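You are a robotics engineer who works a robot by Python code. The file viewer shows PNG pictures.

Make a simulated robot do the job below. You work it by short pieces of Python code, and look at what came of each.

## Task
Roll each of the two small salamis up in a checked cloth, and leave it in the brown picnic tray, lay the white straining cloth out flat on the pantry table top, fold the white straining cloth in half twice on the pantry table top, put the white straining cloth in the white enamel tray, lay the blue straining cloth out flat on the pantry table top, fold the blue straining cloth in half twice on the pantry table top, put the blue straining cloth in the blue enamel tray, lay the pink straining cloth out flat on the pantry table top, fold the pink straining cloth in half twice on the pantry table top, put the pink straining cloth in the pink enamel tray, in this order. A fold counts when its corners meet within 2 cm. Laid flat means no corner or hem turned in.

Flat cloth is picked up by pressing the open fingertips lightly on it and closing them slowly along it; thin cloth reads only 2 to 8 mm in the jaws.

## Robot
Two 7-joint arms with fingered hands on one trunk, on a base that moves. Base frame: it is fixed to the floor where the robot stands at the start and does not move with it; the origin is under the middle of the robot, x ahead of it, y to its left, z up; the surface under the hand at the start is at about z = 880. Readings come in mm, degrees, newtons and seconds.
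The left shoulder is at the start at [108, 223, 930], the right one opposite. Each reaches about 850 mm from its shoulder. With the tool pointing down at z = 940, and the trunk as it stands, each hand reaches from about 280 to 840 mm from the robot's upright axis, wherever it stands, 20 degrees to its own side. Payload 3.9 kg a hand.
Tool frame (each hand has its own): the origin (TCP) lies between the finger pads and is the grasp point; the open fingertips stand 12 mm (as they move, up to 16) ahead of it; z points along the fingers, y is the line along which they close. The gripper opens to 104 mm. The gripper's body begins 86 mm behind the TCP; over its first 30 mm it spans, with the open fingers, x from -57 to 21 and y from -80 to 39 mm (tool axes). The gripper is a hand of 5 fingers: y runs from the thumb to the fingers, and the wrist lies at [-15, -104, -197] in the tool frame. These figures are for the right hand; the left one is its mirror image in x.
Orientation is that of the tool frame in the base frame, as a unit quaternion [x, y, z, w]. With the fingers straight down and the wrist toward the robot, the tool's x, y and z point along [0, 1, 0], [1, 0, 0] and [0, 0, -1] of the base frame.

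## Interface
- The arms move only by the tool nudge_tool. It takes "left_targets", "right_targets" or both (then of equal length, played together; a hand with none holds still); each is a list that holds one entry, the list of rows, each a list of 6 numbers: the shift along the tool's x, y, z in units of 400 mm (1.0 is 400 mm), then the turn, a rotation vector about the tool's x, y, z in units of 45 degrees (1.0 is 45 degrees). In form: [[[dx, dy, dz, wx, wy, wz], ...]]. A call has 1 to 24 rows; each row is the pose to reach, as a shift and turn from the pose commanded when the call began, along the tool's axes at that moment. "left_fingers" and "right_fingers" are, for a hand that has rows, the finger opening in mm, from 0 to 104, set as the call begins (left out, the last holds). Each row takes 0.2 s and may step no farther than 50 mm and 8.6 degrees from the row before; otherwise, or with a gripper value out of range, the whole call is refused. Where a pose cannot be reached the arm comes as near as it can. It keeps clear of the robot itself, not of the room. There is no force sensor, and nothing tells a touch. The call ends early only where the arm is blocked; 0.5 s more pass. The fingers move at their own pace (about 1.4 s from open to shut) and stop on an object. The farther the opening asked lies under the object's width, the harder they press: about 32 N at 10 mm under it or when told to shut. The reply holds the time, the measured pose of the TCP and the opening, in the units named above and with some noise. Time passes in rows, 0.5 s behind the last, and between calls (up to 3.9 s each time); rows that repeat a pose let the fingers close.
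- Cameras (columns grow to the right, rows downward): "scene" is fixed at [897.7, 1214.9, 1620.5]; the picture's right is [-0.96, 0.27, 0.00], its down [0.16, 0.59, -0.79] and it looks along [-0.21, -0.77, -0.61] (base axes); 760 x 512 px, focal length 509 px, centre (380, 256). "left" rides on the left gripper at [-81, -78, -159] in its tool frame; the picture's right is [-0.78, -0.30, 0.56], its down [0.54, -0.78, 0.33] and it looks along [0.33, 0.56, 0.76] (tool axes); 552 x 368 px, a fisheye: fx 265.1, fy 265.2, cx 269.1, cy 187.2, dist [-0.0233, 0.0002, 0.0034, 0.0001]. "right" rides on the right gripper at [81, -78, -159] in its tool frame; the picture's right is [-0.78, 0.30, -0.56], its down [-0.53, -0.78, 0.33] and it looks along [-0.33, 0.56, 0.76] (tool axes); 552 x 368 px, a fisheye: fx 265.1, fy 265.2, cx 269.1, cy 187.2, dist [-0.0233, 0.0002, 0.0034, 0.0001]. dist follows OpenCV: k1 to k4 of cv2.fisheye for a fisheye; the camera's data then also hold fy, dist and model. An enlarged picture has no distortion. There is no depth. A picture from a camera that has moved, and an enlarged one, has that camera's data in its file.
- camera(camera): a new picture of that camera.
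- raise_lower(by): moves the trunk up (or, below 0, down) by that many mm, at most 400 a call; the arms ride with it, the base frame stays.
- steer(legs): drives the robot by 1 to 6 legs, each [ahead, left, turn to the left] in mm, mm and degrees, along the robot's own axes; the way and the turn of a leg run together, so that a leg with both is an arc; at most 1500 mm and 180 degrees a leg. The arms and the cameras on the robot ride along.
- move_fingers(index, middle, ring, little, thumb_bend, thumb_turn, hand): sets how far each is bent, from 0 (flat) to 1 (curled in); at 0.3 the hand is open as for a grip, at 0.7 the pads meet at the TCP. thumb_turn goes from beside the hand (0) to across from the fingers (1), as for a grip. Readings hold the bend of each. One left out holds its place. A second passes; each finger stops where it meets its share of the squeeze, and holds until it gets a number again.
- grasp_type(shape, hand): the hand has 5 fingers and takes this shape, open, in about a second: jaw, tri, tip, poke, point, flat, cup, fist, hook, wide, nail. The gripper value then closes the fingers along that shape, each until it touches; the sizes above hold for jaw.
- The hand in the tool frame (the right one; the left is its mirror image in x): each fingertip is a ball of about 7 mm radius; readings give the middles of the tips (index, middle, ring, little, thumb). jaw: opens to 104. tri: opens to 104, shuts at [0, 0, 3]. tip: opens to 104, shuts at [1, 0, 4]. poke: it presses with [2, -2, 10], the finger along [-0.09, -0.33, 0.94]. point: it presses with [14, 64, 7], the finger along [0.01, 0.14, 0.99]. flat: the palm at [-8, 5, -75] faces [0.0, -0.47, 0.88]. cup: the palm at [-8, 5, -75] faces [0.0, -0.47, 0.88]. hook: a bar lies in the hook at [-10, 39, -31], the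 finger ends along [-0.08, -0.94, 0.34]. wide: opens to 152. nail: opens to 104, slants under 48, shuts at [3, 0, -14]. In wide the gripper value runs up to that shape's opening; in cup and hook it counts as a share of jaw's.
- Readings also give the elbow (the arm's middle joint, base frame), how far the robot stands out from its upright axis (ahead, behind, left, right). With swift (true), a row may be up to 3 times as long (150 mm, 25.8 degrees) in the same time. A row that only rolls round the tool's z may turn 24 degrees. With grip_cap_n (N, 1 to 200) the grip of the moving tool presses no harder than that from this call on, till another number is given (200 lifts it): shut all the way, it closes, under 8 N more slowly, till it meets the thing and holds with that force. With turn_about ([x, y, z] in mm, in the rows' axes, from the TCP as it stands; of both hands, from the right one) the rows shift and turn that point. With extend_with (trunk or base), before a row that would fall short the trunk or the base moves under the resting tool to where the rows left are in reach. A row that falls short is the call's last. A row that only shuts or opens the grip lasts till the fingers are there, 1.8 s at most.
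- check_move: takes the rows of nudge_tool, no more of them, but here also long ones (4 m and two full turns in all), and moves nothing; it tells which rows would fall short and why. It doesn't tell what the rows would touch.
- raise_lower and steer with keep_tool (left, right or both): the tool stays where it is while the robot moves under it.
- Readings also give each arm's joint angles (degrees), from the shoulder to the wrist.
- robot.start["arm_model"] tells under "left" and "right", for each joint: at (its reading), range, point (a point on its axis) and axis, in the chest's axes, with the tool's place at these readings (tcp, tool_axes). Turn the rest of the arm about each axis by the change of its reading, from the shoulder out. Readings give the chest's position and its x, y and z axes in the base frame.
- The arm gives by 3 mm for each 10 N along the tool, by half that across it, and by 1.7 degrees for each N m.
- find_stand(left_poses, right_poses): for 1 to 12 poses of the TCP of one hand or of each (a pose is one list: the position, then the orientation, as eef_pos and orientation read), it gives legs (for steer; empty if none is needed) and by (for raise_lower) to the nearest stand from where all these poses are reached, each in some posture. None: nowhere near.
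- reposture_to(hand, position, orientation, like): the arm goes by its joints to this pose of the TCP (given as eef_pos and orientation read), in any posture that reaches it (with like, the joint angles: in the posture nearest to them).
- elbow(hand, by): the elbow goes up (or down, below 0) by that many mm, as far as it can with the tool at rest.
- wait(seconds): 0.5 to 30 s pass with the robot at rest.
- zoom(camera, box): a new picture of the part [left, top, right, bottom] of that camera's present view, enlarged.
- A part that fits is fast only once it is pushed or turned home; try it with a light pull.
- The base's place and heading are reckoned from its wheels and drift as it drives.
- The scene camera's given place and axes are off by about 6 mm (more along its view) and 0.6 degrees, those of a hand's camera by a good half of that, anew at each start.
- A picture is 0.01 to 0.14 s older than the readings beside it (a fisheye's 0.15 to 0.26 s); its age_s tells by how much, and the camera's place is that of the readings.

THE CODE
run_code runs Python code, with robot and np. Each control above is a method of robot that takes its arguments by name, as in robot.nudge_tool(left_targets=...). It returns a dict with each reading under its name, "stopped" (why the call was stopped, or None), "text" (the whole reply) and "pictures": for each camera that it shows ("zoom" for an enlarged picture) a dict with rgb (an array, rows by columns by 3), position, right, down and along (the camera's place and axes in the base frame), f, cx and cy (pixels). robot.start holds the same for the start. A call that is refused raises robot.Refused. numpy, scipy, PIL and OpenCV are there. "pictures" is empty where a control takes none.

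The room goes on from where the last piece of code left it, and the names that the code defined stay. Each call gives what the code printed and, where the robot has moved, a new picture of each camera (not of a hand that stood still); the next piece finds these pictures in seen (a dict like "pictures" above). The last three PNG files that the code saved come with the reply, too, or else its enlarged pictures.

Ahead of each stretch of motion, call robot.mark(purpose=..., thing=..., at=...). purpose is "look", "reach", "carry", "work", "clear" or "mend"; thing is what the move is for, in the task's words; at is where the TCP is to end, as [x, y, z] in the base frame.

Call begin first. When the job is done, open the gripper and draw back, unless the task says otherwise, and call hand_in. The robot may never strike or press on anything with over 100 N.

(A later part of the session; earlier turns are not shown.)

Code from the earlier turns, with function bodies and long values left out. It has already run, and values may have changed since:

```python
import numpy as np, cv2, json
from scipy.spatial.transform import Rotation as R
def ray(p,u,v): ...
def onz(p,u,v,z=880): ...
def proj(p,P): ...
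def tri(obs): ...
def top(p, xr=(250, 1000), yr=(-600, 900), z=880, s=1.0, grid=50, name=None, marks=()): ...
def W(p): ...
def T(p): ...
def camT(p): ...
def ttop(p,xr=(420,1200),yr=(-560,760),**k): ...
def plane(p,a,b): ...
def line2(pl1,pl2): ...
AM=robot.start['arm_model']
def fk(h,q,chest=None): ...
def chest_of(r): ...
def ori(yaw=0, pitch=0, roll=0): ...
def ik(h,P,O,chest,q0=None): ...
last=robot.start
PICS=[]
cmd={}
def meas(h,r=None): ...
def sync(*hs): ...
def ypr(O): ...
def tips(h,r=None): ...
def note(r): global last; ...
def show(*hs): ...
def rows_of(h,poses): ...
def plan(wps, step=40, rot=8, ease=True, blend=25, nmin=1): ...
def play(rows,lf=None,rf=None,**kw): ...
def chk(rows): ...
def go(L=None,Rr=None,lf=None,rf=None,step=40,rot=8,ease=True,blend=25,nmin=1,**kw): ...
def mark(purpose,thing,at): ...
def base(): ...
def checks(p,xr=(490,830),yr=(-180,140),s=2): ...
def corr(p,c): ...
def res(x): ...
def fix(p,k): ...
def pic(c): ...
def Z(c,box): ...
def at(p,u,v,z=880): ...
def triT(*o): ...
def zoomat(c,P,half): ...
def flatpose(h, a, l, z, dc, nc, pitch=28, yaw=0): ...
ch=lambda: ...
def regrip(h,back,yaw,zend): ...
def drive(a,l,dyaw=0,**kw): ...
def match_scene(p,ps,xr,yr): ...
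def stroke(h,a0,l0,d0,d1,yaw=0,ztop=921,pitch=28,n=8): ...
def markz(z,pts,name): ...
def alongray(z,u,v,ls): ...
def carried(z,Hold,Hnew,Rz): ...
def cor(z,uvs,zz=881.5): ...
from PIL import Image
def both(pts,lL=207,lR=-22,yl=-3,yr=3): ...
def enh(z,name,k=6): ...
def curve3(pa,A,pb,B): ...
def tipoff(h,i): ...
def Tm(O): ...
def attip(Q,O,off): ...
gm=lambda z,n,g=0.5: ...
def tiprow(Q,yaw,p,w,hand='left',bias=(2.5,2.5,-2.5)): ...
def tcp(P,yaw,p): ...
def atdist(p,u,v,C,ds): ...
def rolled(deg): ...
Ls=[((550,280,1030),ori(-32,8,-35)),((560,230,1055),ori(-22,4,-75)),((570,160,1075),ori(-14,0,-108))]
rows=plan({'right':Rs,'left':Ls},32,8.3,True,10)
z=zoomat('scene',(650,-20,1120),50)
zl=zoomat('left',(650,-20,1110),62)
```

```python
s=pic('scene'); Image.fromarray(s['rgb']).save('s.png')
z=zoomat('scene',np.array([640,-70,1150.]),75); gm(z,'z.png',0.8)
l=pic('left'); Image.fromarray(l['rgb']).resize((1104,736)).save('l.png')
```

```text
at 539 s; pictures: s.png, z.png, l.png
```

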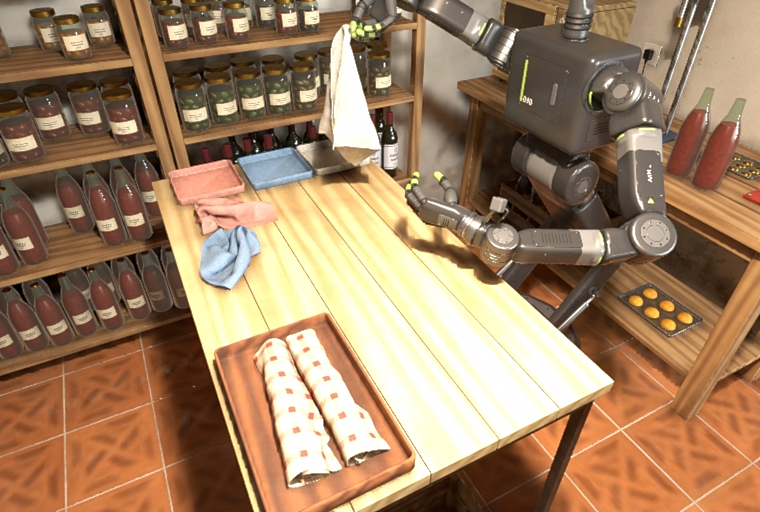

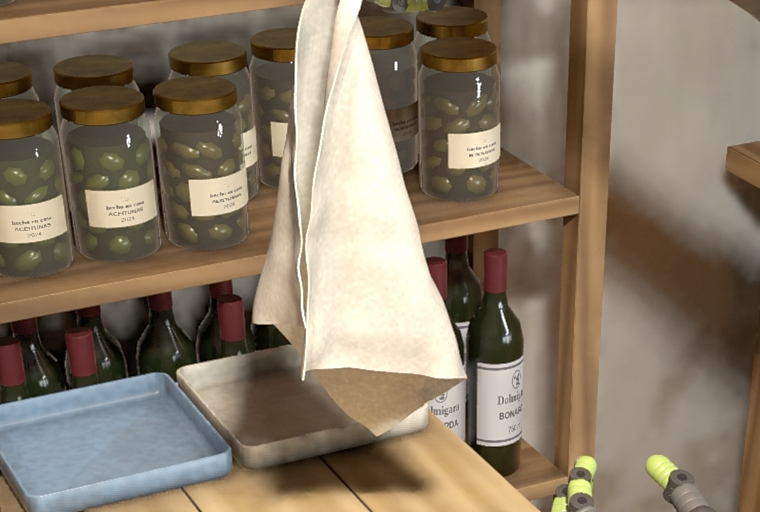

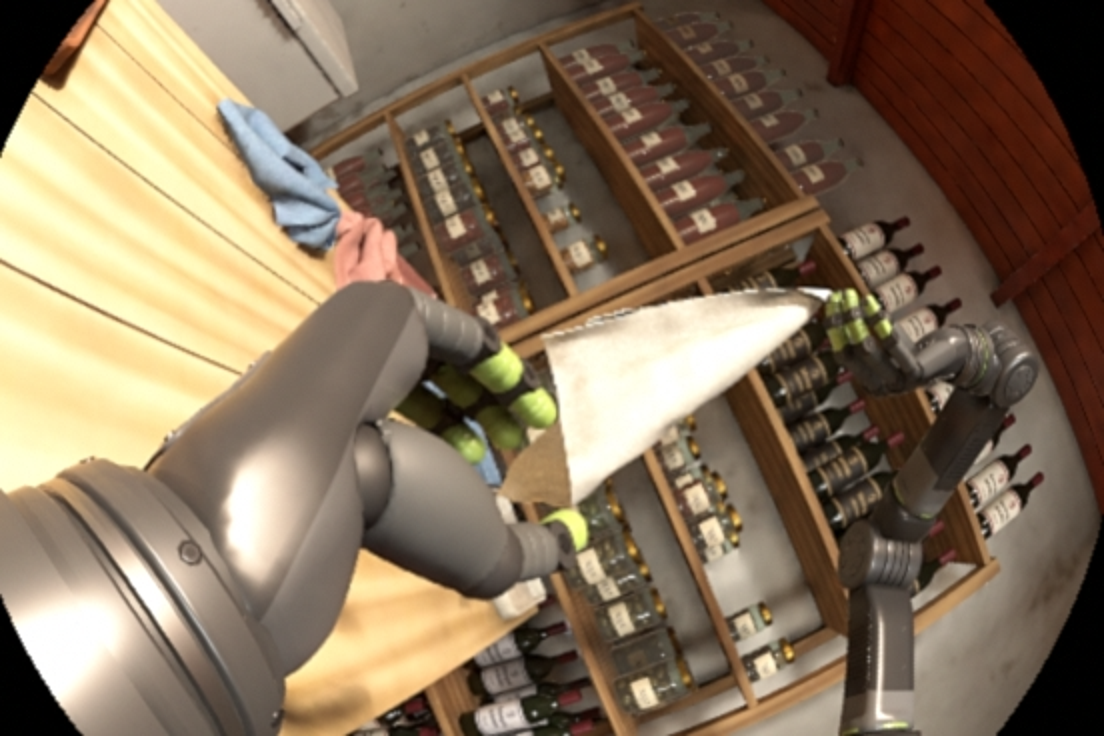

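```python
C=np.array([700,-48,1095.])
z=zoomat('scene',C,30); gm(z,'z.png',1.3)
zl=zoomat('left',C,45); gm(zl,'zl.png',1.3)
print(zl['rgb'].shape)
```

```text
(552, 552, 3)
at 539 s; pictures: z.png, zl.png
```

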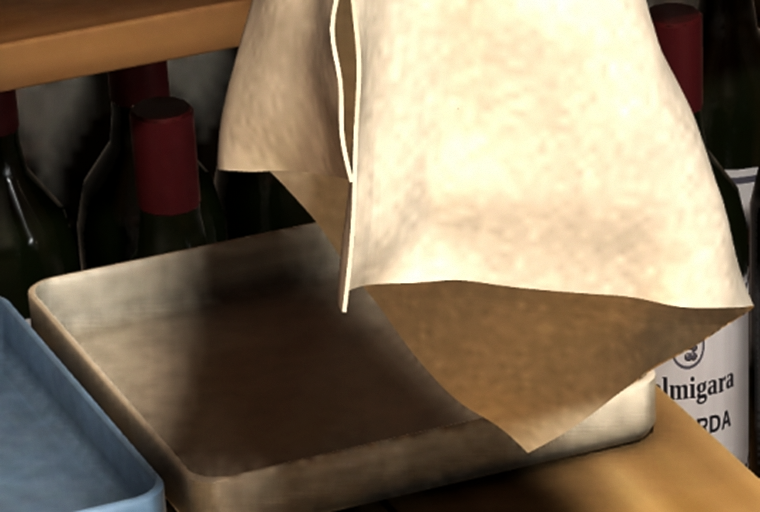

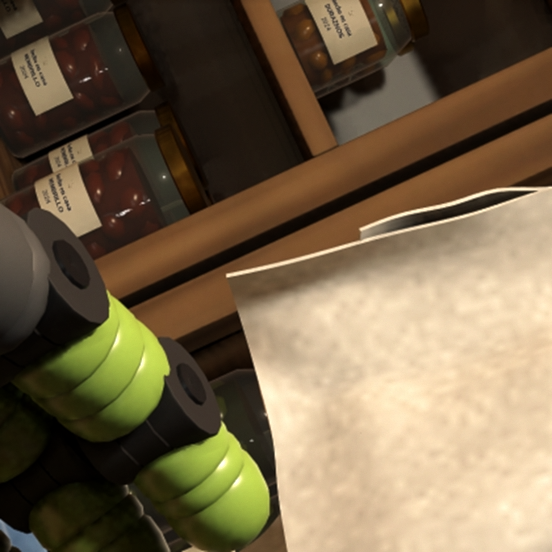

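```python
print(triT((z,344,311),(zl,227,274)), triT((z,351,181),(zl,361,228)))
print(curve3(zl,[(233,300),(245,335),(258,375),(268,410),(274,460),(280,510),(284,550)],z,[(344,311),(351,289),(365,285),(400,283),(460,281),(520,289),(580,294),(640,300),(700,307),(752,307)]).round(1))
print(curve3(z,[(346,270),(350,220),(354,180),(359,120),(360,60),(356,5)],zl,[(227,274),(280,263),(330,249),(360,240),(420,228),(470,214),(520,197),(550,188)]).round(1))
print(tips('right').round(1))
print(tips('left').round(1))
```

```text
(array([ 709.9,  -50.3, 1082.1]), [2.6, 2.6]) (array([ 705.6,  -49.4, 1120.6]), [2.7, 2.7])
[[ 703.4  -57.1 1082.5    0. ]
 [ 691.7  -55.3 1081.9    0. ]
 [ 678.4  -51.8 1081.1    0. ]
 [ 665.1  -42.2 1080.5    0. ]
 [ 651.5  -40.6 1077.     0. ]
 [ 638.5  -39.5 1073.5    0. ]
 [ 628.4  -39.  1070.5    0. ]]
[[ 7.0830e+02 -5.3600e+01  1.0900e+03  1.0000e-01]
 [ 7.0570e+02 -5.4800e+01  1.1040e+03  1.0000e-01]
 [ 7.0380e+02 -5.4700e+01  1.1156e+03  0.0000e+00]
 [ 7.0080e+02 -5.6200e+01  1.1320e+03  1.0000e-01]
 [ 6.9860e+02 -5.8500e+01  1.1481e+03  0.0000e+00]
 [ 6.9780e+02 -6.1100e+01  1.1627e+03  0.0000e+00]]
[[ 643.2  -87.8 1337.7]
 [ 636.3  -71.6 1331.3]
 [ 632.5  -56.9 1339. ]
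 [ 618.1  -45.1 1347. ]
 [ 638.7  -77.5 1340. ]]
[[ 596.8  153.  1081.4]
 [ 595.7  147.6 1065.6]
 [ 596.7  145.4 1048.6]
 [ 600.2  152.2 1031. ]
 [ 549.4  163.5 1075.9]]
at 539 s; pictures: none, as the robot has not moved
```

```python
print(np.array(AM['right']['range']).tolist()); print(np.array(AM['left']['range']).tolist())
Rz=lambda d:R.from_euler('z',d,degrees=True).as_matrix()
q0=np.array(last['right_joint angles'])
for psi in (0,30,45,60,75):
  for d in (0,15,30):
    for P in ([640,-75,1338],[600,-30,1338]):
        q,e,el=ik('right',np.array(P,float),Rz(psi)@rolled(178+d),ch(),q0)
        print(psi,d,P,q.round().astype(int).tolist(),round(e,1),el.round())
```

```text
[[-66.0, 170.0], [-23.0, 147.0], [-147.0, 147.0], [2.0, 144.0], [-164.0, 164.0], [-115.0, 115.0], [-172.0, 172.0]]
[[-66.0, 170.0], [-23.0, 147.0], [-147.0, 147.0], [2.0, 144.0], [-164.0, 164.0], [-115.0, 115.0], [-172.0, 172.0]]
0 0 [640, -75, 1338] [122, 30, -80, 80, 99, -93, -137] 0.0 [ 357. -329. 1364.]
0 0 [600, -30, 1338] [123, 27, -79, 87, 100, -93, -127] 0.0 [ 357. -314. 1376.]
0 15 [640, -75, 1338] [122, 30, -80, 80, 98, -95, -152] 0.0 [ 356. -329. 1365.]
0 15 [600, -30, 1338] [124, 27, -79, 87, 100, -95, -142] 0.0 [ 357. -314. 1376.]
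0 30 [640, -75, 1338] [122, 30, -81, 80, 96, -96, -167] 0.0 [ 355. -329. 1366.]
0 30 [600, -30, 1338] [124, 27, -80, 87, 98, -97, -157] 0.0 [ 356. -314. 1377.]
30 0 [640, -75, 1338] [103, 26, -48, 72, 90, -109, -170] 1.0 [ 397. -312. 1288.]
30 0 [600, -30, 1338] [117, 31, -72, 81, 109, -93, -162] 0.0 [ 364. -336. 1343.]
30 15 [640, -75, 1338] [104, 30, -52, 82, 90, -105, -170] 38.9 [ 388. -330. 1289.]
30 15 [600, -30, 1338] [103, 24, -48, 84, 90, -110, -170] 11.5 [ 401. -304. 1286.]
30 30 [640, -75, 1338] [109, 34, -61, 91, 90, -98, -170] 76.7 [ 372. -348. 1305.]
30 30 [600, -30, 1338] [106, 28, -54, 92, 90, -105, -170] 50.3 [ 391. -320. 1297.]
45 0 [640, -75, 1338] [98, 25, -40, 76, 90, -112, -170] 44.0 [ 404. -309. 1265.]
45 0 [600, -30, 1338] [99, 22, -40, 79, 93, -113, -170] 15.5 [ 409. -292. 1270.]
45 15 [640, -75, 1338] [99, 28, -44, 86, 90, -109, -170] 82.9 [ 396. -325. 1267.]
45 15 [600, -30, 1338] [98, 23, -40, 87, 90, -113, -170] 54.8 [ 409. -297. 1264.]
45 30 [640, -75, 1338] [104, 34, -56, 95, 90, -99, -170] 121.2 [ 377. -350. 1287.]
45 30 [600, -30, 1338] [100, 26, -46, 96, 90, -108, -170] 94.3 [ 400. -314. 1274.]
60 0 [640, -75, 1338] [96, 25, -37, 79, 94, -113, -170] 86.8 [ 405. -311. 1254.]
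60 0 [600, -30, 1338] [97, 22, -38, 82, 97, -113, -170] 58.5 [ 410. -295. 1259.]
60 15 [640, -75, 1338] [95, 26, -36, 87, 92, -113, -170] 126.2 [ 404. -314. 1248.]
60 15 [600, -30, 1338] [96, 23, -37, 90, 94, -113, -170] 98.0 [ 410. -297. 1252.]
60 30 [640, -75, 1338] [97, 29, -42, 96, 90, -108, -170] 165.8 [ 395. -330. 1257.]
60 30 [600, -30, 1338] [96, 23, -38, 97, 92, -113, -170] 137.8 [ 409. -299. 1253.]
75 0 [640, -75, 1338] [94, 25, -35, 81, 99, -113, -170] 129.7 [ 405. -312. 1244.]
75 0 [600, -30, 1338] [95, 22, -35, 84, 101, -113, -170] 101.5 [ 412. -295. 1248.]
75 15 [640, -75, 1338] [93, 26, -33, 89, 96, -113, -170] 169.1 [ 405. -314. 1237.]
75 15 [600, -30, 1338] [93, 22, -34, 92, 98, -113, -170] 141.0 [ 412. -296. 1241.]
75 30 [640, -75, 1338] [92, 26, -33, 96, 94, -113, -170] 208.9 [ 405. -315. 1236.]
75 30 [600, -30, 1338] [93, 22, -34, 99, 96, -113, -170] 180.9 [ 412. -297. 1240.]
at 539 s; pictures: none, as the robot has not moved
```

```python
qr=np.array(last['right_joint angles']); ql=np.array(last['left_joint angles'])
for P in ([600,-30,1338],[570,-10,1338],[560,20,1338],[540,0,1350],[580,20,1360]):
  for psi in (35,42,50):
        q,e,el=ik('right',np.array(P,float),Rz(psi)@rolled(178),ch(),qr)
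        print(psi,P,q.round().astype(int).tolist(),round(e,1),el.round())
def lo_(hz,ez,s):
    zz=np.array([np.cos(np.radians(ez))*np.cos(np.radians(hz)),np.cos(np.radians(ez))*np.sin(np.radians(hz)),np.sin(np.radians(ez))])
    y=np.array([-np.sin(np.radians(hz)),np.cos(np.radians(hz)),0]); x=np.cross(y,zz)
    return R.from_rotvec(zz*np.radians(s)).as_matrix()@np.stack([x,y,zz],1)
n=np.array([np.cos(np.radians(-50)),np.sin(np.radians(-50)),0])
for hz in (-95,-105,-115,-125):
  for ez in (20,35,50):
    for s in (0,-15,-30):
        O=lo_(hz,ez,s); q,e,el=ik('left',np.array([600,50,1097.]),O,ch(),ql)
        print(hz,ez,s,'mis',np.degrees(np.arccos(O[:,1]@n)).round(),'y',O[:,1].round(2),q.round().astype(int).tolist(),round(e,1),el.round())
```

```text
35 [600, -30, 1338] [116, 31, -71, 79, 110, -95, -168] 0.0 [ 366. -335. 1339.]
42 [600, -30, 1338] [100, 22, -41, 78, 92, -113, -170] 6.9 [ 409. -291. 1273.]
50 [600, -30, 1338] [98, 22, -39, 80, 94, -113, -170] 29.8 [ 410. -294. 1266.]
35 [570, -10, 1338] [117, 31, -70, 86, 111, -93, -162] 0.0 [ 364. -336. 1343.]
42 [570, -10, 1338] [115, 31, -68, 83, 113, -95, -170] 0.0 [ 368. -335. 1336.]
50 [570, -10, 1338] [99, 21, -40, 82, 97, -113, -170] 11.5 [ 410. -290. 1270.]
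35 [560, 20, 1338] [117, 28, -70, 87, 111, -92, -158] 0.0 [ 370. -319. 1349.]
42 [560, 20, 1338] [116, 28, -69, 84, 113, -94, -166] 0.0 [ 374. -319. 1342.]
50 [560, 20, 1338] [100, 18, -40, 81, 96, -113, -170] 1.9 [ 416. -268. 1273.]
35 [540, 0, 1350] [119, 31, -69, 90, 113, -94, -157] 0.0 [ 359. -336. 1352.]
42 [540, 0, 1350] [117, 31, -67, 87, 115, -96, -165] 0.0 [ 363. -336. 1345.]
50 [540, 0, 1350] [106, 25, -49, 84, 107, -108, -170] 0.0 [ 395. -308. 1301.]
35 [580, 20, 1360] [119, 25, -70, 78, 111, -95, -162] 0.0 [ 373. -302. 1360.]
42 [580, 20, 1360] [116, 24, -67, 75, 111, -97, -170] 0.0 [ 379. -299. 1350.]
50 [580, 20, 1360] [103, 16, -41, 75, 94, -113, -170] 14.5 [ 415. -258. 1290.]
-95 20 0 mis 45.0 y [ 1.   -0.09  0.  ] [34, 31, -43, 96, 156, -17, -6] 0.0 [274. 422. 977.]
-95 20 -15 mis 42.0 y [ 0.95 -0.17 -0.24] [45, 40, -57, 99, 162, -12, 10] 0.0 [ 297.  461. 1030.]
-95 20 -30 mis 43.0 y [ 0.85 -0.25 -0.47] [58, 45, -72, 99, 162, -12, 30] 0.0 [ 317.  481. 1083.]
-95 35 0 mis 45.0 y [ 1.   -0.09  0.  ] [25, 19, -33, 91, 162, -25, -13] 0.0 [249. 361. 932.]
-95 35 -15 mis 38.0 y [ 0.95 -0.23 -0.21] [31, 28, -42, 94, 162, -21, 6] 0.0 [267. 405. 962.]
-95 35 -30 mis 35.0 y [ 0.84 -0.36 -0.41] [39, 35, -51, 95, 162, -20, 25] 0.0 [ 289.  439. 1002.]
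-95 50 0 mis 45.0 y [ 1.   -0.09  0.  ] [20, 6, -24, 84, 162, -35, -14] 0.0 [228. 291. 908.]
-95 50 -15 mis 35.0 y [ 0.94 -0.28 -0.17] [23, 15, -31, 88, 162, -30, 3] 0.0 [242. 338. 922.]
-95 50 -30 mis 28.0 y [ 0.83 -0.46 -0.32] [29, 23, -38, 89, 162, -29, 21] 0.0 [262. 378. 946.]
-105 20 0 mis 35.0 y [ 0.97 -0.26  0.  ] [39, 31, -46, 88, 157, -30, -2] 0.0 [295. 420. 993.]
-105 20 -15 mis 33.0 y [ 0.91 -0.34 -0.24] [48, 37, -57, 90, 157, -27, 16] 0.0 [ 312.  450. 1036.]
-105 20 -30 mis 36.0 y [ 0.79 -0.39 -0.47] [58, 41, -67, 90, 155, -29, 36] 0.0 [ 328.  465. 1077.]
-105 35 0 mis 35.0 y [ 0.97 -0.26  0.  ] [31, 21, -37, 84, 162, -36, -6] 0.0 [275. 372. 951.]
-105 35 -15 mis 29.0 y [ 0.89 -0.39 -0.21] [37, 29, -45, 86, 162, -33, 12] 0.0 [291. 408. 981.]
-105 35 -30 mis 29.0 y [ 0.76 -0.5  -0.41] [45, 34, -55, 86, 162, -34, 29] 0.0 [ 310.  434. 1017.]
-105 50 0 mis 35.0 y [ 0.97 -0.26  0.  ] [25, 10, -28, 80, 162, -42, -5] 0.0 [252. 311. 921.]
-105 50 -15 mis 25.0 y [ 0.88 -0.44 -0.17] [29, 17, -35, 82, 162, -39, 12] 0.0 [267. 351. 939.]
-105 50 -30 mis 22.0 y [ 0.74 -0.59 -0.32] [34, 24, -42, 82, 162, -41, 28] 0.0 [287. 383. 964.]
-115 20 0 mis 25.0 y [ 0.91 -0.42  0.  ] [45, 29, -48, 78, 157, -44, 2] 0.0 [ 319.  408. 1007.]
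-115 20 -15 mis 24.0 y [ 0.84 -0.49 -0.24] [51, 33, -56, 80, 155, -43, 20] 0.0 [ 331.  431. 1039.]
-115 20 -30 mis 31.0 y [ 0.71 -0.52 -0.47] [58, 36, -63, 79, 152, -46, 38] 0.0 [ 344.  441. 1070.]
-115 35 0 mis 25.0 y [ 0.91 -0.42  0.  ] [37, 21, -40, 75, 162, -47, 0] 0.0 [301. 371. 969.]
-115 35 -15 mis 20.0 y [ 0.81 -0.54 -0.21] [43, 27, -49, 77, 162, -46, 16] 0.0 [315. 401. 998.]
-115 35 -30 mis 25.0 y [ 0.66 -0.63 -0.41] [50, 31, -57, 76, 162, -49, 32] 0.0 [ 332.  419. 1030.]
-115 50 0 mis 25.0 y [ 0.91 -0.42  0.  ] [30, 12, -31, 73, 162, -50, 3] 0.0 [277. 320. 936.]
-115 50 -15 mis 16.0 y [ 0.79 -0.59 -0.17] [34, 18, -38, 74, 162, -50, 18] 0.0 [292. 354. 956.]
-115 50 -30 mis 19.0 y [ 0.62 -0.71 -0.32] [40, 23, -45, 73, 162, -53, 33] 0.0 [311. 378. 981.]
-125 20 0 mis 15.0 y [ 0.82 -0.57  0.  ] [50, 25, -49, 67, 156, -59, 4] 0.0 [ 344.  387. 1021.]
-125 20 -15 mis 17.0 y [ 0.74 -0.63 -0.24] [55, 28, -56, 68, 154, -59, 21] 0.0 [ 354.  404. 1047.]
-125 20 -30 mis 28.0 y [ 0.61 -0.64 -0.47] [61, 29, -62, 67, 151, -63, 36] 0.0 [ 366.  410. 1073.]
-125 35 0 mis 15.0 y [ 0.82 -0.57  0.  ] [43, 19, -44, 65, 162, -60, 5] 0.0 [327. 361. 988.]
-125 35 -15 mis 14.0 y [ 0.71 -0.68 -0.21] [49, 24, -52, 66, 162, -60, 20] 0.0 [ 341.  383. 1015.]
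-125 35 -30 mis 24.0 y [ 0.54 -0.73 -0.41] [54, 26, -58, 64, 160, -64, 35] 0.0 [ 355.  392. 1040.]
-125 50 0 mis 15.0 y [ 0.82 -0.57  0.  ] [35, 12, -34, 65, 162, -60, 9] 0.0 [301. 321. 954.]
-125 50 -15 mis 10.0 y [ 0.68 -0.72 -0.17] [40, 17, -41, 65, 162, -61, 24] 0.0 [317. 348. 974.]
-125 50 -30 mis 21.0 y [ 0.49 -0.81 -0.32] [46, 20, -48, 63, 162, -66, 37] 0.0 [336. 363. 999.]
at 539 s; pictures: none, as the robot has not moved
```

```python
OL=lo_(-118,25,-10); OR=Rz(40)@rolled(178)
PL=np.array([602,53,1095.])-OL[:,2]*100
rows=plan({'left':[(PL,OL)],'right':[((570,-10,1338),OR)]},step=20,rot=5)
t=chk(rows); print(t[:300],len(rows['left']),PL)
if t.startswith('every'):
    mark('reach','white straining cloth, second corner',PL)
    play(rows,lf=44); note(robot.wait(seconds=1.0)); show()
    C=np.array([602,53,1095.])
    z=zoomat('scene',C,45); gm(z,'z.png',1.3)
    zl=zoomat('left',C,80); gm(zl,'zl.png',1.3)
```

```text
every row is in reach
left fingertips at the last pose, as now bent (base frame): [[631.0, 251.0, 1056.0], [627.0, 245.0, 1040.0], [624.0, 242.0, 1023.0], [625.0, 247.0, 1005.0], [585.0, 267.0, 1058.0]]
right fingertips at the last pose, as now bent (base frame): [[568.0, 98.0, 1337.0], [551.0, 103. 9 [ 644.54857331  133.0222279  1052.73817383]
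left P [ 648.4  134.2 1052.9] ypr [ 128.8 -158.9  -63.7] err [3.8 1.2 0.2] w 42.0 elb [ 338.  383. 1008.] q [47, 23, -35, 51, 145, -72, 14]
right P [ 568.8  -15.4 1337.3] ypr [-127.5  -66.    -7.6] err [-1.2 -5.4 -0.7] w 0.0 elb [ 363. -342. 1337.] q [116, 32, -69, 85, 113, -94, -167]
at 545 s; pictures: scene, right, left, z.png, zl.png
```

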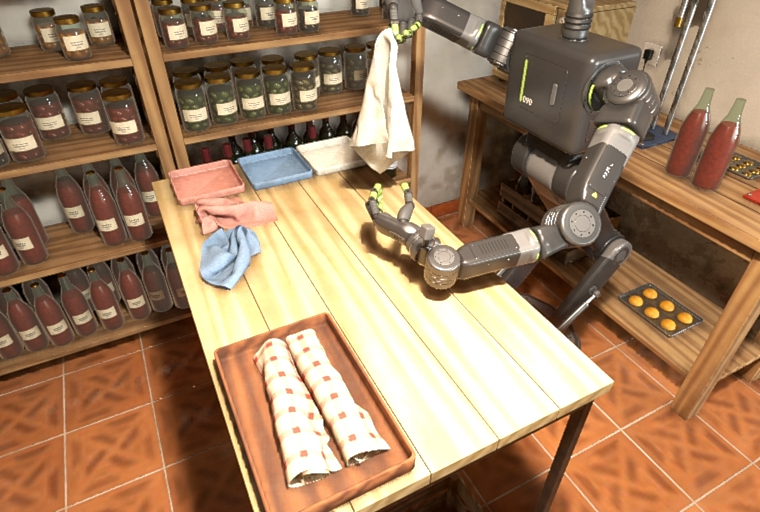

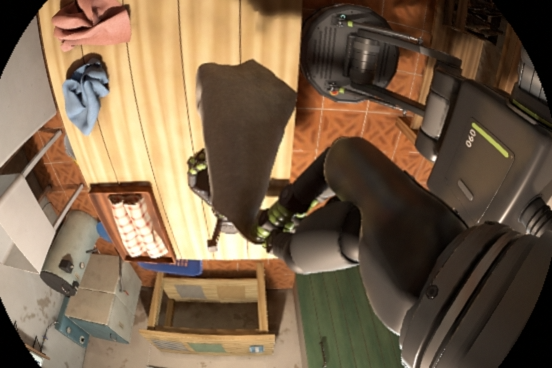

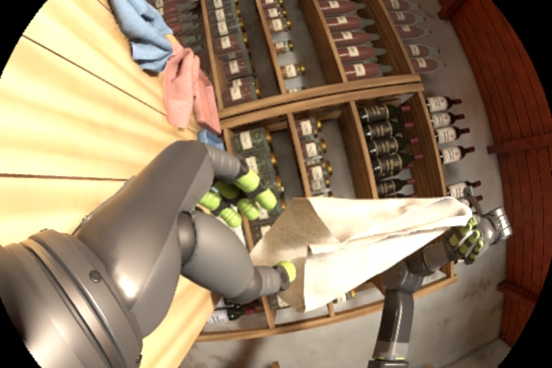

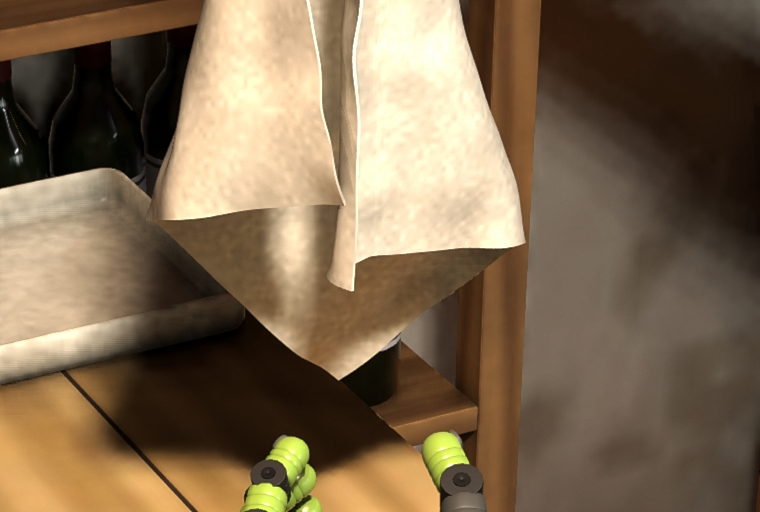

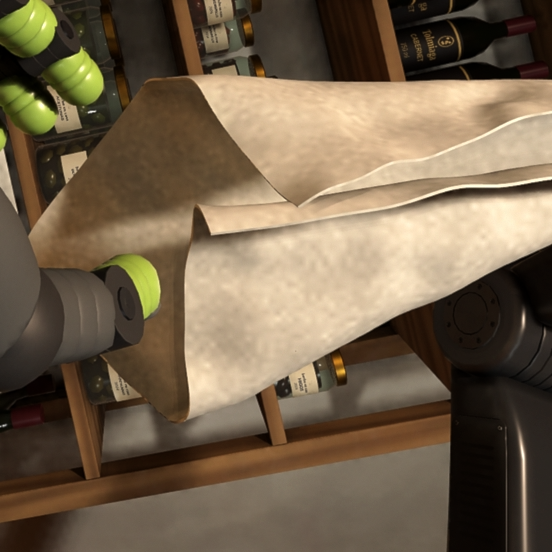

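```python
print('C1',triT((z,354,290),(zl,211,235)),'kink',triT((z,328,280),(zl,197,206)),'C3',triT((z,344,205),(zl,297,206)))
print('bulge',triT((z,524,243),(zl,188,419)),'far',triT((z,158,219),(zl,189,78)))
print(curve3(zl,[(192,225),(187,260),(186,300),(186,350),(188,400)],z,[(328,280),(340,270),(355,262),(372,256),(420,252),(470,248),(524,243)]).round(1))
print(curve3(z,[(355,260),(357,200),(357,120),(354,60)],zl,[(211,235),(280,225),(350,213),(420,200),(470,187),(550,180)]).round(1))
print(curve3(z,[(330,205),(280,208),(220,215)],zl,[(297,206),(260,172),(225,135),(189,78)]).round(1))
print(tips('left').round(1))
```

```text
C1 (array([ 608. ,   52.6, 1083.3]), [5.4, 5.4]) kink (array([ 613.9,   37. , 1081.7]), [3.6, 3.6]) C3 (array([ 609.6,   45.3, 1117.5]), [4.8, 4.8])
bulge (array([ 510.5,    7.9, 1061.1]), [3.9, 3.9]) far (array([ 659.7,  -28.9, 1092.5]), [4.8, 4.8])
[[6.0110e+02 2.6800e+01 1.0799e+03 1.0000e-01]
 [5.8410e+02 1.5400e+01 1.0750e+03 0.0000e+00]
 [5.6650e+02 1.2100e+01 1.0709e+03 1.0000e-01]
 [5.4440e+02 8.4000e+00 1.0662e+03 1.0000e-01]
 [5.2230e+02 6.6000e+00 1.0623e+03 0.0000e+00]]
[[ 5.9990e+02  3.2800e+01  1.0852e+03  2.7000e+00]
 [ 5.9030e+02  1.0500e+01  1.0995e+03  0.0000e+00]
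 [ 5.8700e+02  3.5000e+00  1.1315e+03  0.0000e+00]
 [ 5.8340e+02 -6.8000e+00  1.1529e+03  1.0000e-01]]
[[ 6.1510e+02  3.4000e+01  1.1121e+03  0.0000e+00]
 [ 6.2740e+02  1.2800e+01  1.1046e+03  1.0000e-01]
 [ 6.4600e+02 -5.8000e+00  1.0977e+03  0.0000e+00]]
[[ 673.9  117.6 1055.2]
 [ 666.9  112.6 1040.2]
 [ 664.7  110.8 1023.4]
 [ 665.6  114.6 1004.9]
 [ 622.4  147.1 1059. ]]
at 545 s; pictures: none, as the robot has not moved
```

```python
G=np.array([606,33,1093.])-np.array([3.8,1.2,0])
mark('reach','white straining cloth, second corner',G)
go(L=[(G-OL[:,2]*38,OL)],lf=32,step=25)
show('left')
C=np.array([606,40,1090.])
z=zoomat('scene',C,25); gm(z,'z.png',1.3)
zl=zoomat('left',C,55); gm(zl,'zl.png',1.3)
zr=zoomat('right',C,50); gm(zr,'zr.png',0.7)
print(tips('left').round(1))
```

```text
left P [ 621.5   62.9 1076.1] ypr [ 128.8 -158.9  -63.7] err [ 3.1  0.6 -0.8] w 32.1 elb [323. 369. 988.] q [42, 20, -33, 67, 138, -60, 22]
[[ 641.5   49.1 1080.2]
 [ 634.6   44.2 1064.4]
 [ 632.1   42.8 1047.1]
 [ 633.4   46.7 1029.3]
 [ 600.3   73.8 1081.3]]
at 549 s; pictures: scene, left, z.png, zl.png, zr.png
```

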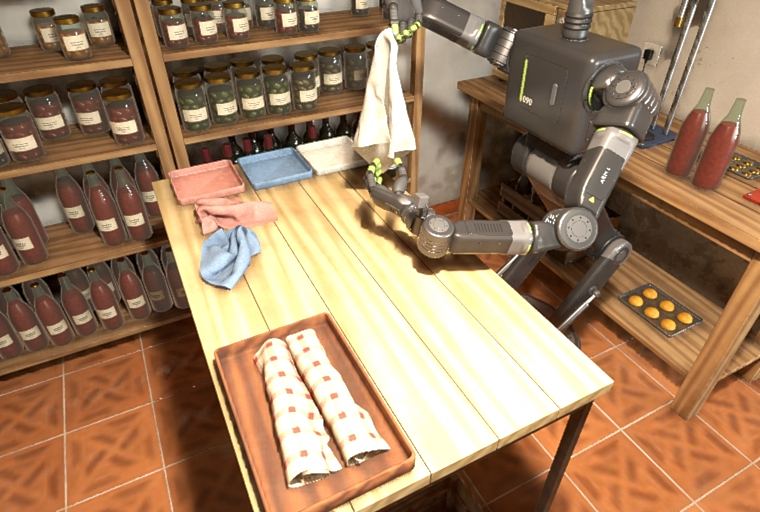

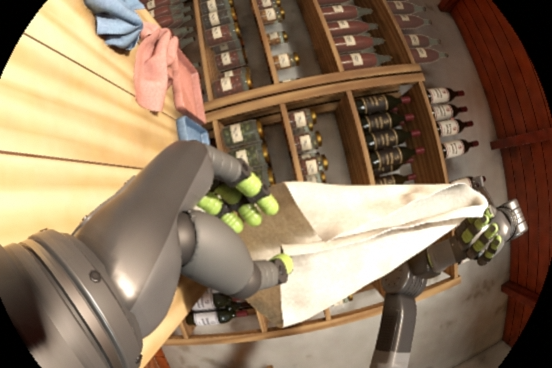

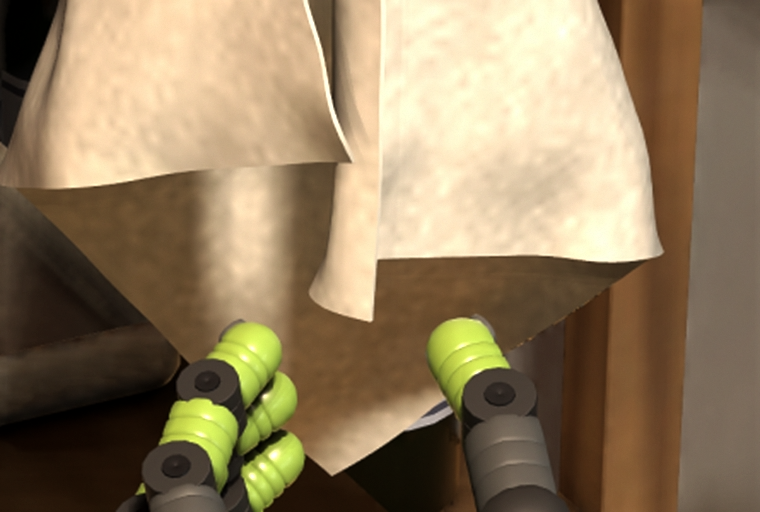

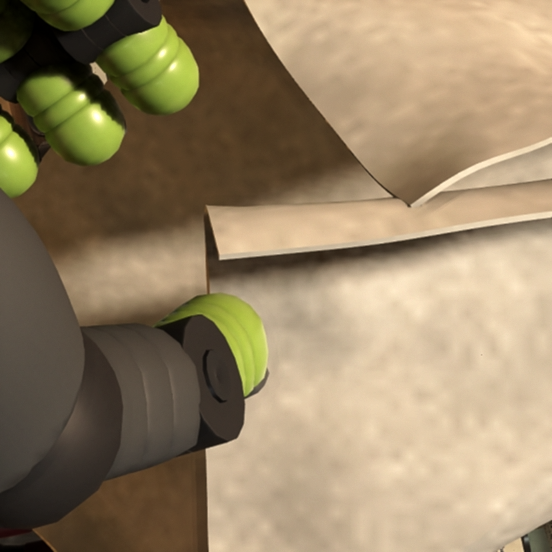

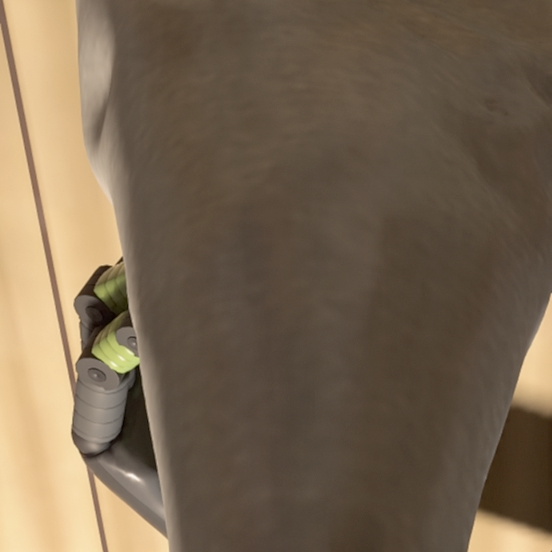

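```python
print('C1',triT((z,372,320),(zl,219,258)),'kink',triT((z,309,294),(zl,206,207)),'C3',triT((z,351,161),(zl,411,206)))
print('index',triT((z,251,352),(zl,160,75)),'thumb',triT((z,460,348),(zl,222,342)))
print([ (c,p['rgb'].shape) for c,p,_ in PICS[-12:]])
```

```text
C1 (array([ 611.3,   50.6, 1081.4]), [2.4, 2.4]) kink (array([ 616.3,   28.7, 1079.5]), [2.5, 2.5]) C3 (array([ 611.5,   40.8, 1116.1]), [2.6, 2.6])
index (array([ 642.5,   48.4, 1078.7]), [1.0, 1.0]) thumb (array([ 602.4,   73.5, 1081.5]), [0.8, 0.8])
[('scene', (512, 760, 3)), ('left', (368, 552, 3)), ('scene', (512, 760, 3)), ('scene', (512, 760, 3)), ('left', (368, 552, 3)), ('scene', (512, 760, 3)), ('left', (368, 552, 3)), ('scene', (512, 760, 3)), ('left', (368, 552, 3)), ('scene', (512, 760, 3)), ('left', (368, 552, 3)), ('right', (368, 552, 3))]
at 549 s; pictures: none, as the robot has not moved
```

```python
G=np.array([613,32,1093.])-np.array([3.1,0.6,-0.8])
mark('reach','white straining cloth, second corner',G)
go(L=[(G,OL)],step=16)
z=zoomat('scene',C,25); gm(z,'z0.png',1.3)
zl=zoomat('left',C,55); gm(zl,'zl0.png',1.3)
show('left'); print(tips('left').round(1))
```

```text
left P [ 613.2   31.5 1093. ] ypr [ 128.9 -159.2  -63.8] err [ 3.3  0.1 -0.8] w 32.1 elb [325. 358. 984.] q [42, 18, -35, 72, 135, -55, 24]
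[[ 633.2   17.7 1097.2]
 [ 626.2   12.8 1081.3]
 [ 623.8   11.4 1064. ]
 [ 625.1   15.2 1046.2]
 [ 592.    42.5 1098.2]]
at 552 s; pictures: scene, left, z0.png, zl0.png
```

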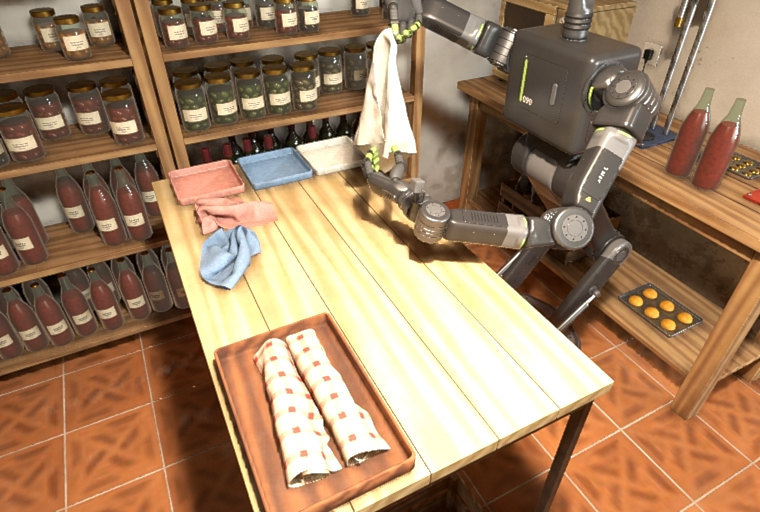

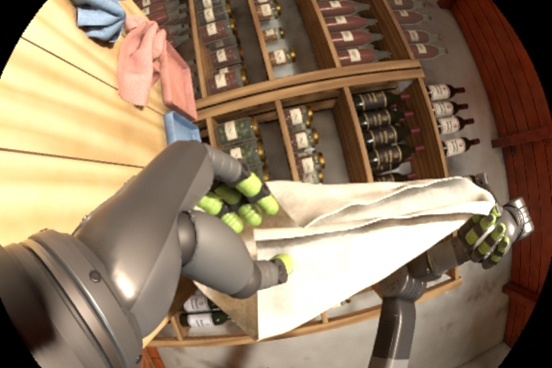

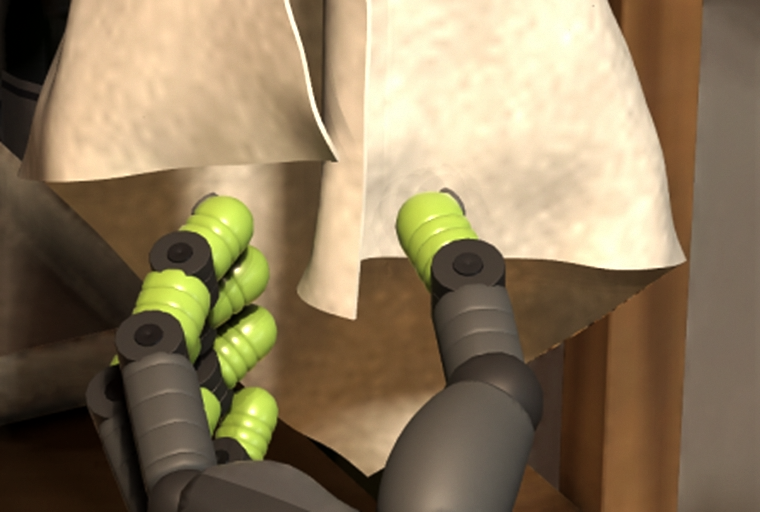

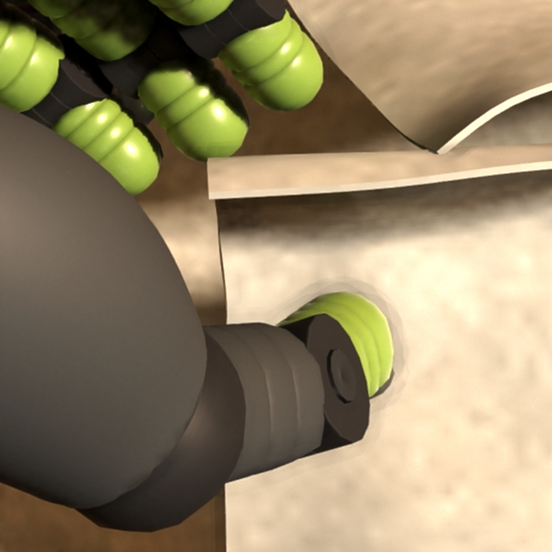

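```python
show()
z=zoomat('scene',C,25); gm(z,'z0.png',1.3)
zl=zoomat('left',C,55); gm(zl,'zl0.png',1.3)
print('C1',triT((z,355,318),(zl,209,198)),'kink',triT((z,298,293),(zl,207,158)),'C3',triT((z,336,160),(zl,438,152)))
```

```text
left P [ 613.2   31.5 1093. ] ypr [ 128.9 -159.2  -63.8] err [ 3.3  0.1 -0.8] w 32.1 elb [325. 358. 984.] q [42, 18, -35, 72, 135, -55, 24]
right P [ 568.8  -15.9 1337.3] ypr [-127.4  -66.    -7.7] err [-1.2 -5.9 -0.7] w 0.0 elb [ 363. -342. 1337.] q [116, 32, -69, 85, 113, -94, -167]
C1 (array([ 619.2,   53.8, 1083.9]), [0.5, 0.5]) kink (array([ 622.3,   31.6, 1081.2]), [0.7, 0.7]) C3 (array([ 617.3,   41.1, 1116.8]), [0.9, 0.9])
at 556 s; pictures: z0.png, zl0.png
```

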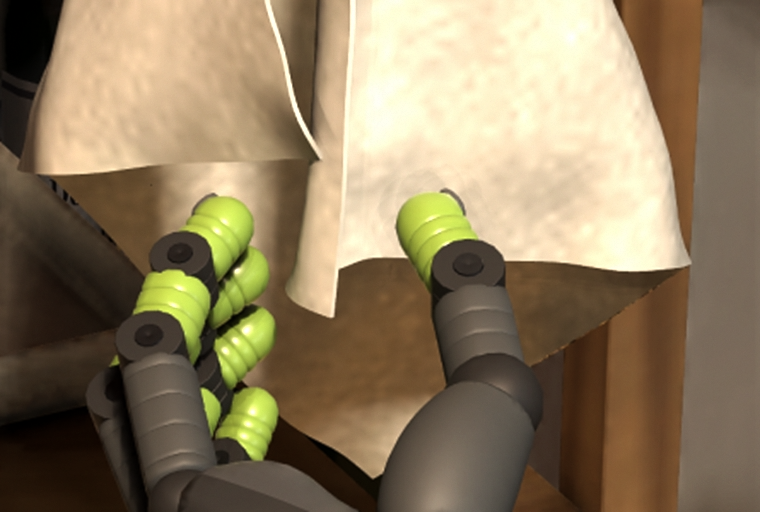

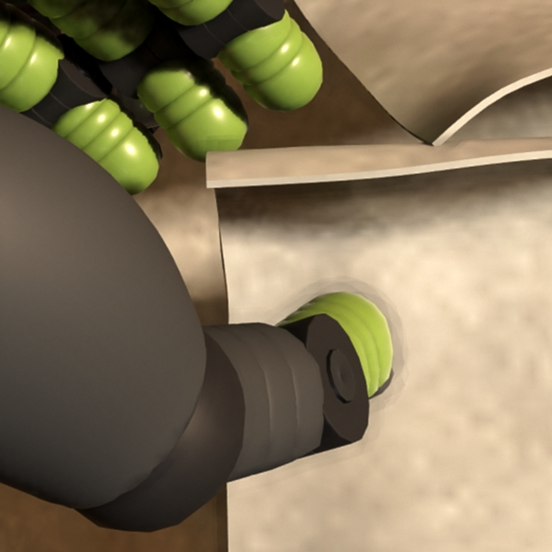

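```python
go(L=[(cmd['left'][0],OL)],lf=0,grip_cap_n=16,nmin=3)
show('left'); print(tips('left').round(1))
z=zoomat('scene',C,25); gm(z,'z0.png',1.3)
zl=zoomat('left',C,55); gm(zl,'zl0.png',1.3)
```

```text
left P [ 613.2   31.6 1092.7] ypr [ 128.8 -158.9  -63.7] err [ 3.3  0.2 -1.1] w 0.0 elb [325. 358. 984.] q [42, 18, -35, 72, 135, -55, 24]
[[ 615.8   28.6 1100.3]
 [ 606.7   25.9 1084.2]
 [ 603.1   23.  1067.8]
 [ 605.6   29.1 1050. ]
 [ 605.3   32.5 1095.9]]
at 559 s; pictures: scene, left, z0.png, zl0.png
```

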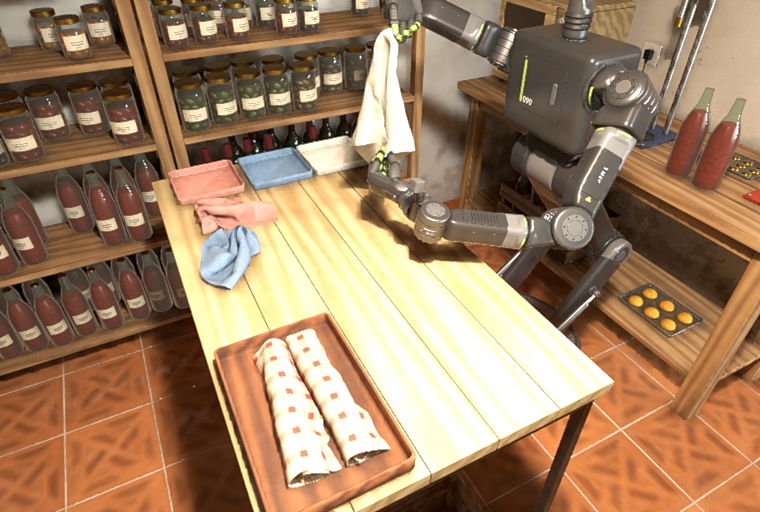

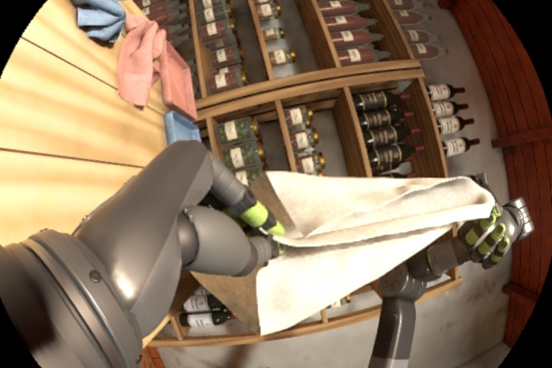

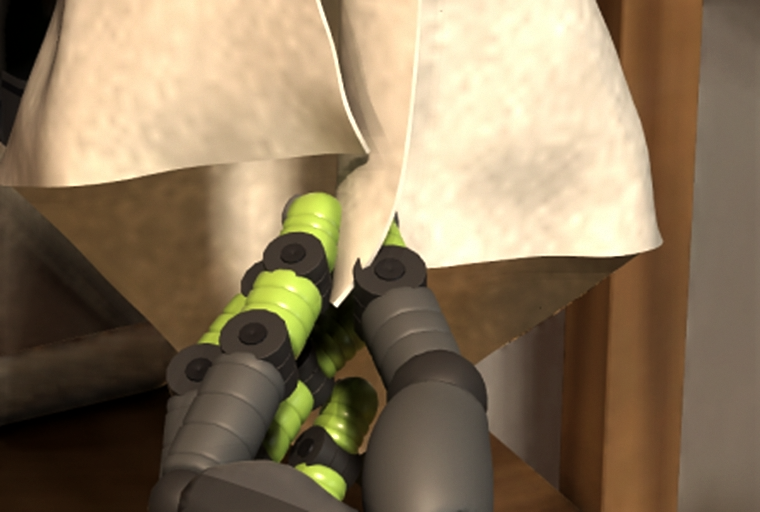

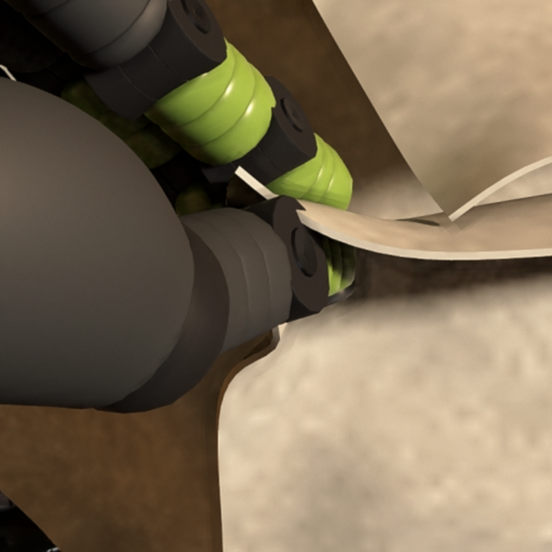

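```python
Ry=lambda p:R.from_euler('y',-p,degrees=True).as_matrix()
OLf=ori(-5,0,-25); ORf=ori(72,0)
Lw=[((592,105,1118),lo_(-110,0,-5)),((555,150,1165),lo_(-100,-35,0)),((510,165,1200),Ry(10)@OLf)]
Rw=[((560,-35,1308),Rz(20)@rolled(145)),((540,-60,1262),Rz(5)@rolled(105)),((512,-66,1200),Ry(12)@ORf)]
rows=plan({'left':Lw,'right':Rw},step=22,rot=7)
print(len(rows['left']),[round(np.linalg.norm(a[0]-b[0])) for a,b in zip(rows['left'],rows['right'])])
print(chk(rows).split('\n')[0])
qr=np.array(last['right_joint angles']); ql=np.array(last['left_joint angles'])
for (PL,OL_),(PR,OR_) in list(zip(rows['left'],rows['right']))[::3]+[(((a,165,zz),Ry(p)@OLf),((a,-66,zz),Ry(p)@ORf)) for a,zz,p in [(485,1170,10),(500,1130,8),(600,1022,0),(695,937,-10),(745,905,-15)]]:
    ql,e1,el1=ik('left',np.array(PL,float),OL_,ch(),ql); qr,e2,el2=ik('right',np.array(PR,float),OR_,ch(),qr)
    print(np.round(PL),ql.round().astype(int).tolist(),round(e1,1),qr.round().astype(int).tolist(),round(e2,1))
```

```text
24 [248, 244, 240, 238, 237, 236, 237, 235, 233, 230, 228, 227, 227, 229, 230, 230, 228, 227, 226, 226, 227, 228, 230, 231]
every row is in reach
[ 608.   37. 1096.] [41, 20, -35, 74, 135, -53, 25] 0.0 [116, 32, -70, 86, 113, -93, -163] 0.0
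[ 601.   68. 1106.] [43, 29, -36, 83, 129, -50, 28] 0.0 [117, 35, -72, 92, 112, -88, -139] 0.0
[ 593.   98. 1116.] [44, 37, -36, 90, 124, -47, 31] 0.0 [118, 37, -75, 97, 109, -84, -115] 0.0
[ 581.  119. 1133.] [50, 46, -39, 99, 113, -46, 40] 0.0 [119, 39, -77, 103, 105, -79, -91] 0.0
[ 566.  137. 1151.] [57, 52, -42, 107, 101, -49, 51] 0.0 [120, 41, -79, 109, 100, -76, -67] 0.0
[ 551.  151. 1168.] [65, 56, -44, 114, 90, -57, 60] 0.0 [120, 42, -81, 111, 97, -75, -45] 0.0
[ 534.  157. 1181.] [72, 56, -45, 120, 82, -65, 66] 0.0 [118, 44, -81, 110, 102, -72, -31] 0.0
[ 518.  162. 1194.] [80, 55, -47, 126, 75, -76, 70] 0.0 [114, 48, -82, 110, 106, -68, -17] 0.0
[ 485  165 1170] [79, 57, -49, 135, 70, -80, 75] 0.0 [111, 54, -84, 118, 106, -63, -7] 0.0
[ 500  165 1130] [74, 58, -52, 134, 66, -75, 74] 0.0 [106, 53, -87, 117, 104, -60, -9] 0.0
[ 600  165 1022] [65, 49, -60, 109, 62, -64, 60] 0.0 [92, 41, -89, 90, 107, -58, -28] 0.0
[695 165 937] [66, 32, -61, 73, 71, -61, 39] 0.0 [82, 17, -85, 38, 116, -72, -55] 0.0
[745 165 905] [70, 19, -60, 43, 76, -62, 22] 0.0 [81, 2, -82, 7, 116, -75, -69] 32.6
at 560 s; pictures: scene
```

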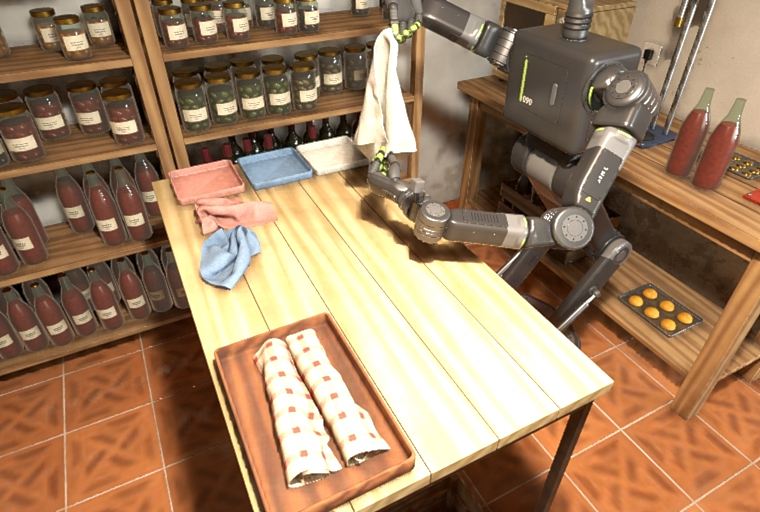

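```python
Lw=[((592,108,1132),lo_(-110,0,-5)),((560,153,1185),lo_(-100,-35,0)),((520,166,1210),Ry(12)@OLf)]
Rw=[((560,-35,1320),Rz(20)@rolled(145)),((545,-60,1278),Rz(5)@rolled(105)),((524,-66,1210),Ry(14)@ori(62,0))]
rows=plan({'left':Lw,'right':Rw},step=22,rot=7.5)
t=chk(rows).split('\n')[0]; print(t,len(rows['left']))
if t.startswith('every'):
    mark('work','white straining cloth, spread it',(520,50,1210))
    play(rows); show()
    z=zoomat('scene',np.array([520,50,1080.]),90); gm(z,'z.png',1.2)
```

```text
every row is in reach 24
left P [ 523.7  166.2 1210.3] ypr [-10.4  12.8 -23. ] err [3.7 0.2 0.3] w 0.0 elb [ 312.  525. 1214.] q [89, 54, -54, 126, 73, -78, 70]
right P [ 523.2  -70.9 1209.7] ypr [ 60.9   6.8 -12. ] err [-0.8 -4.9 -0.3] w 0.0 elb [ 304. -427. 1306.] q [116, 52, -85, 113, 101, -63, 2]
at 566 s; pictures: scene, right, left, z.png
```

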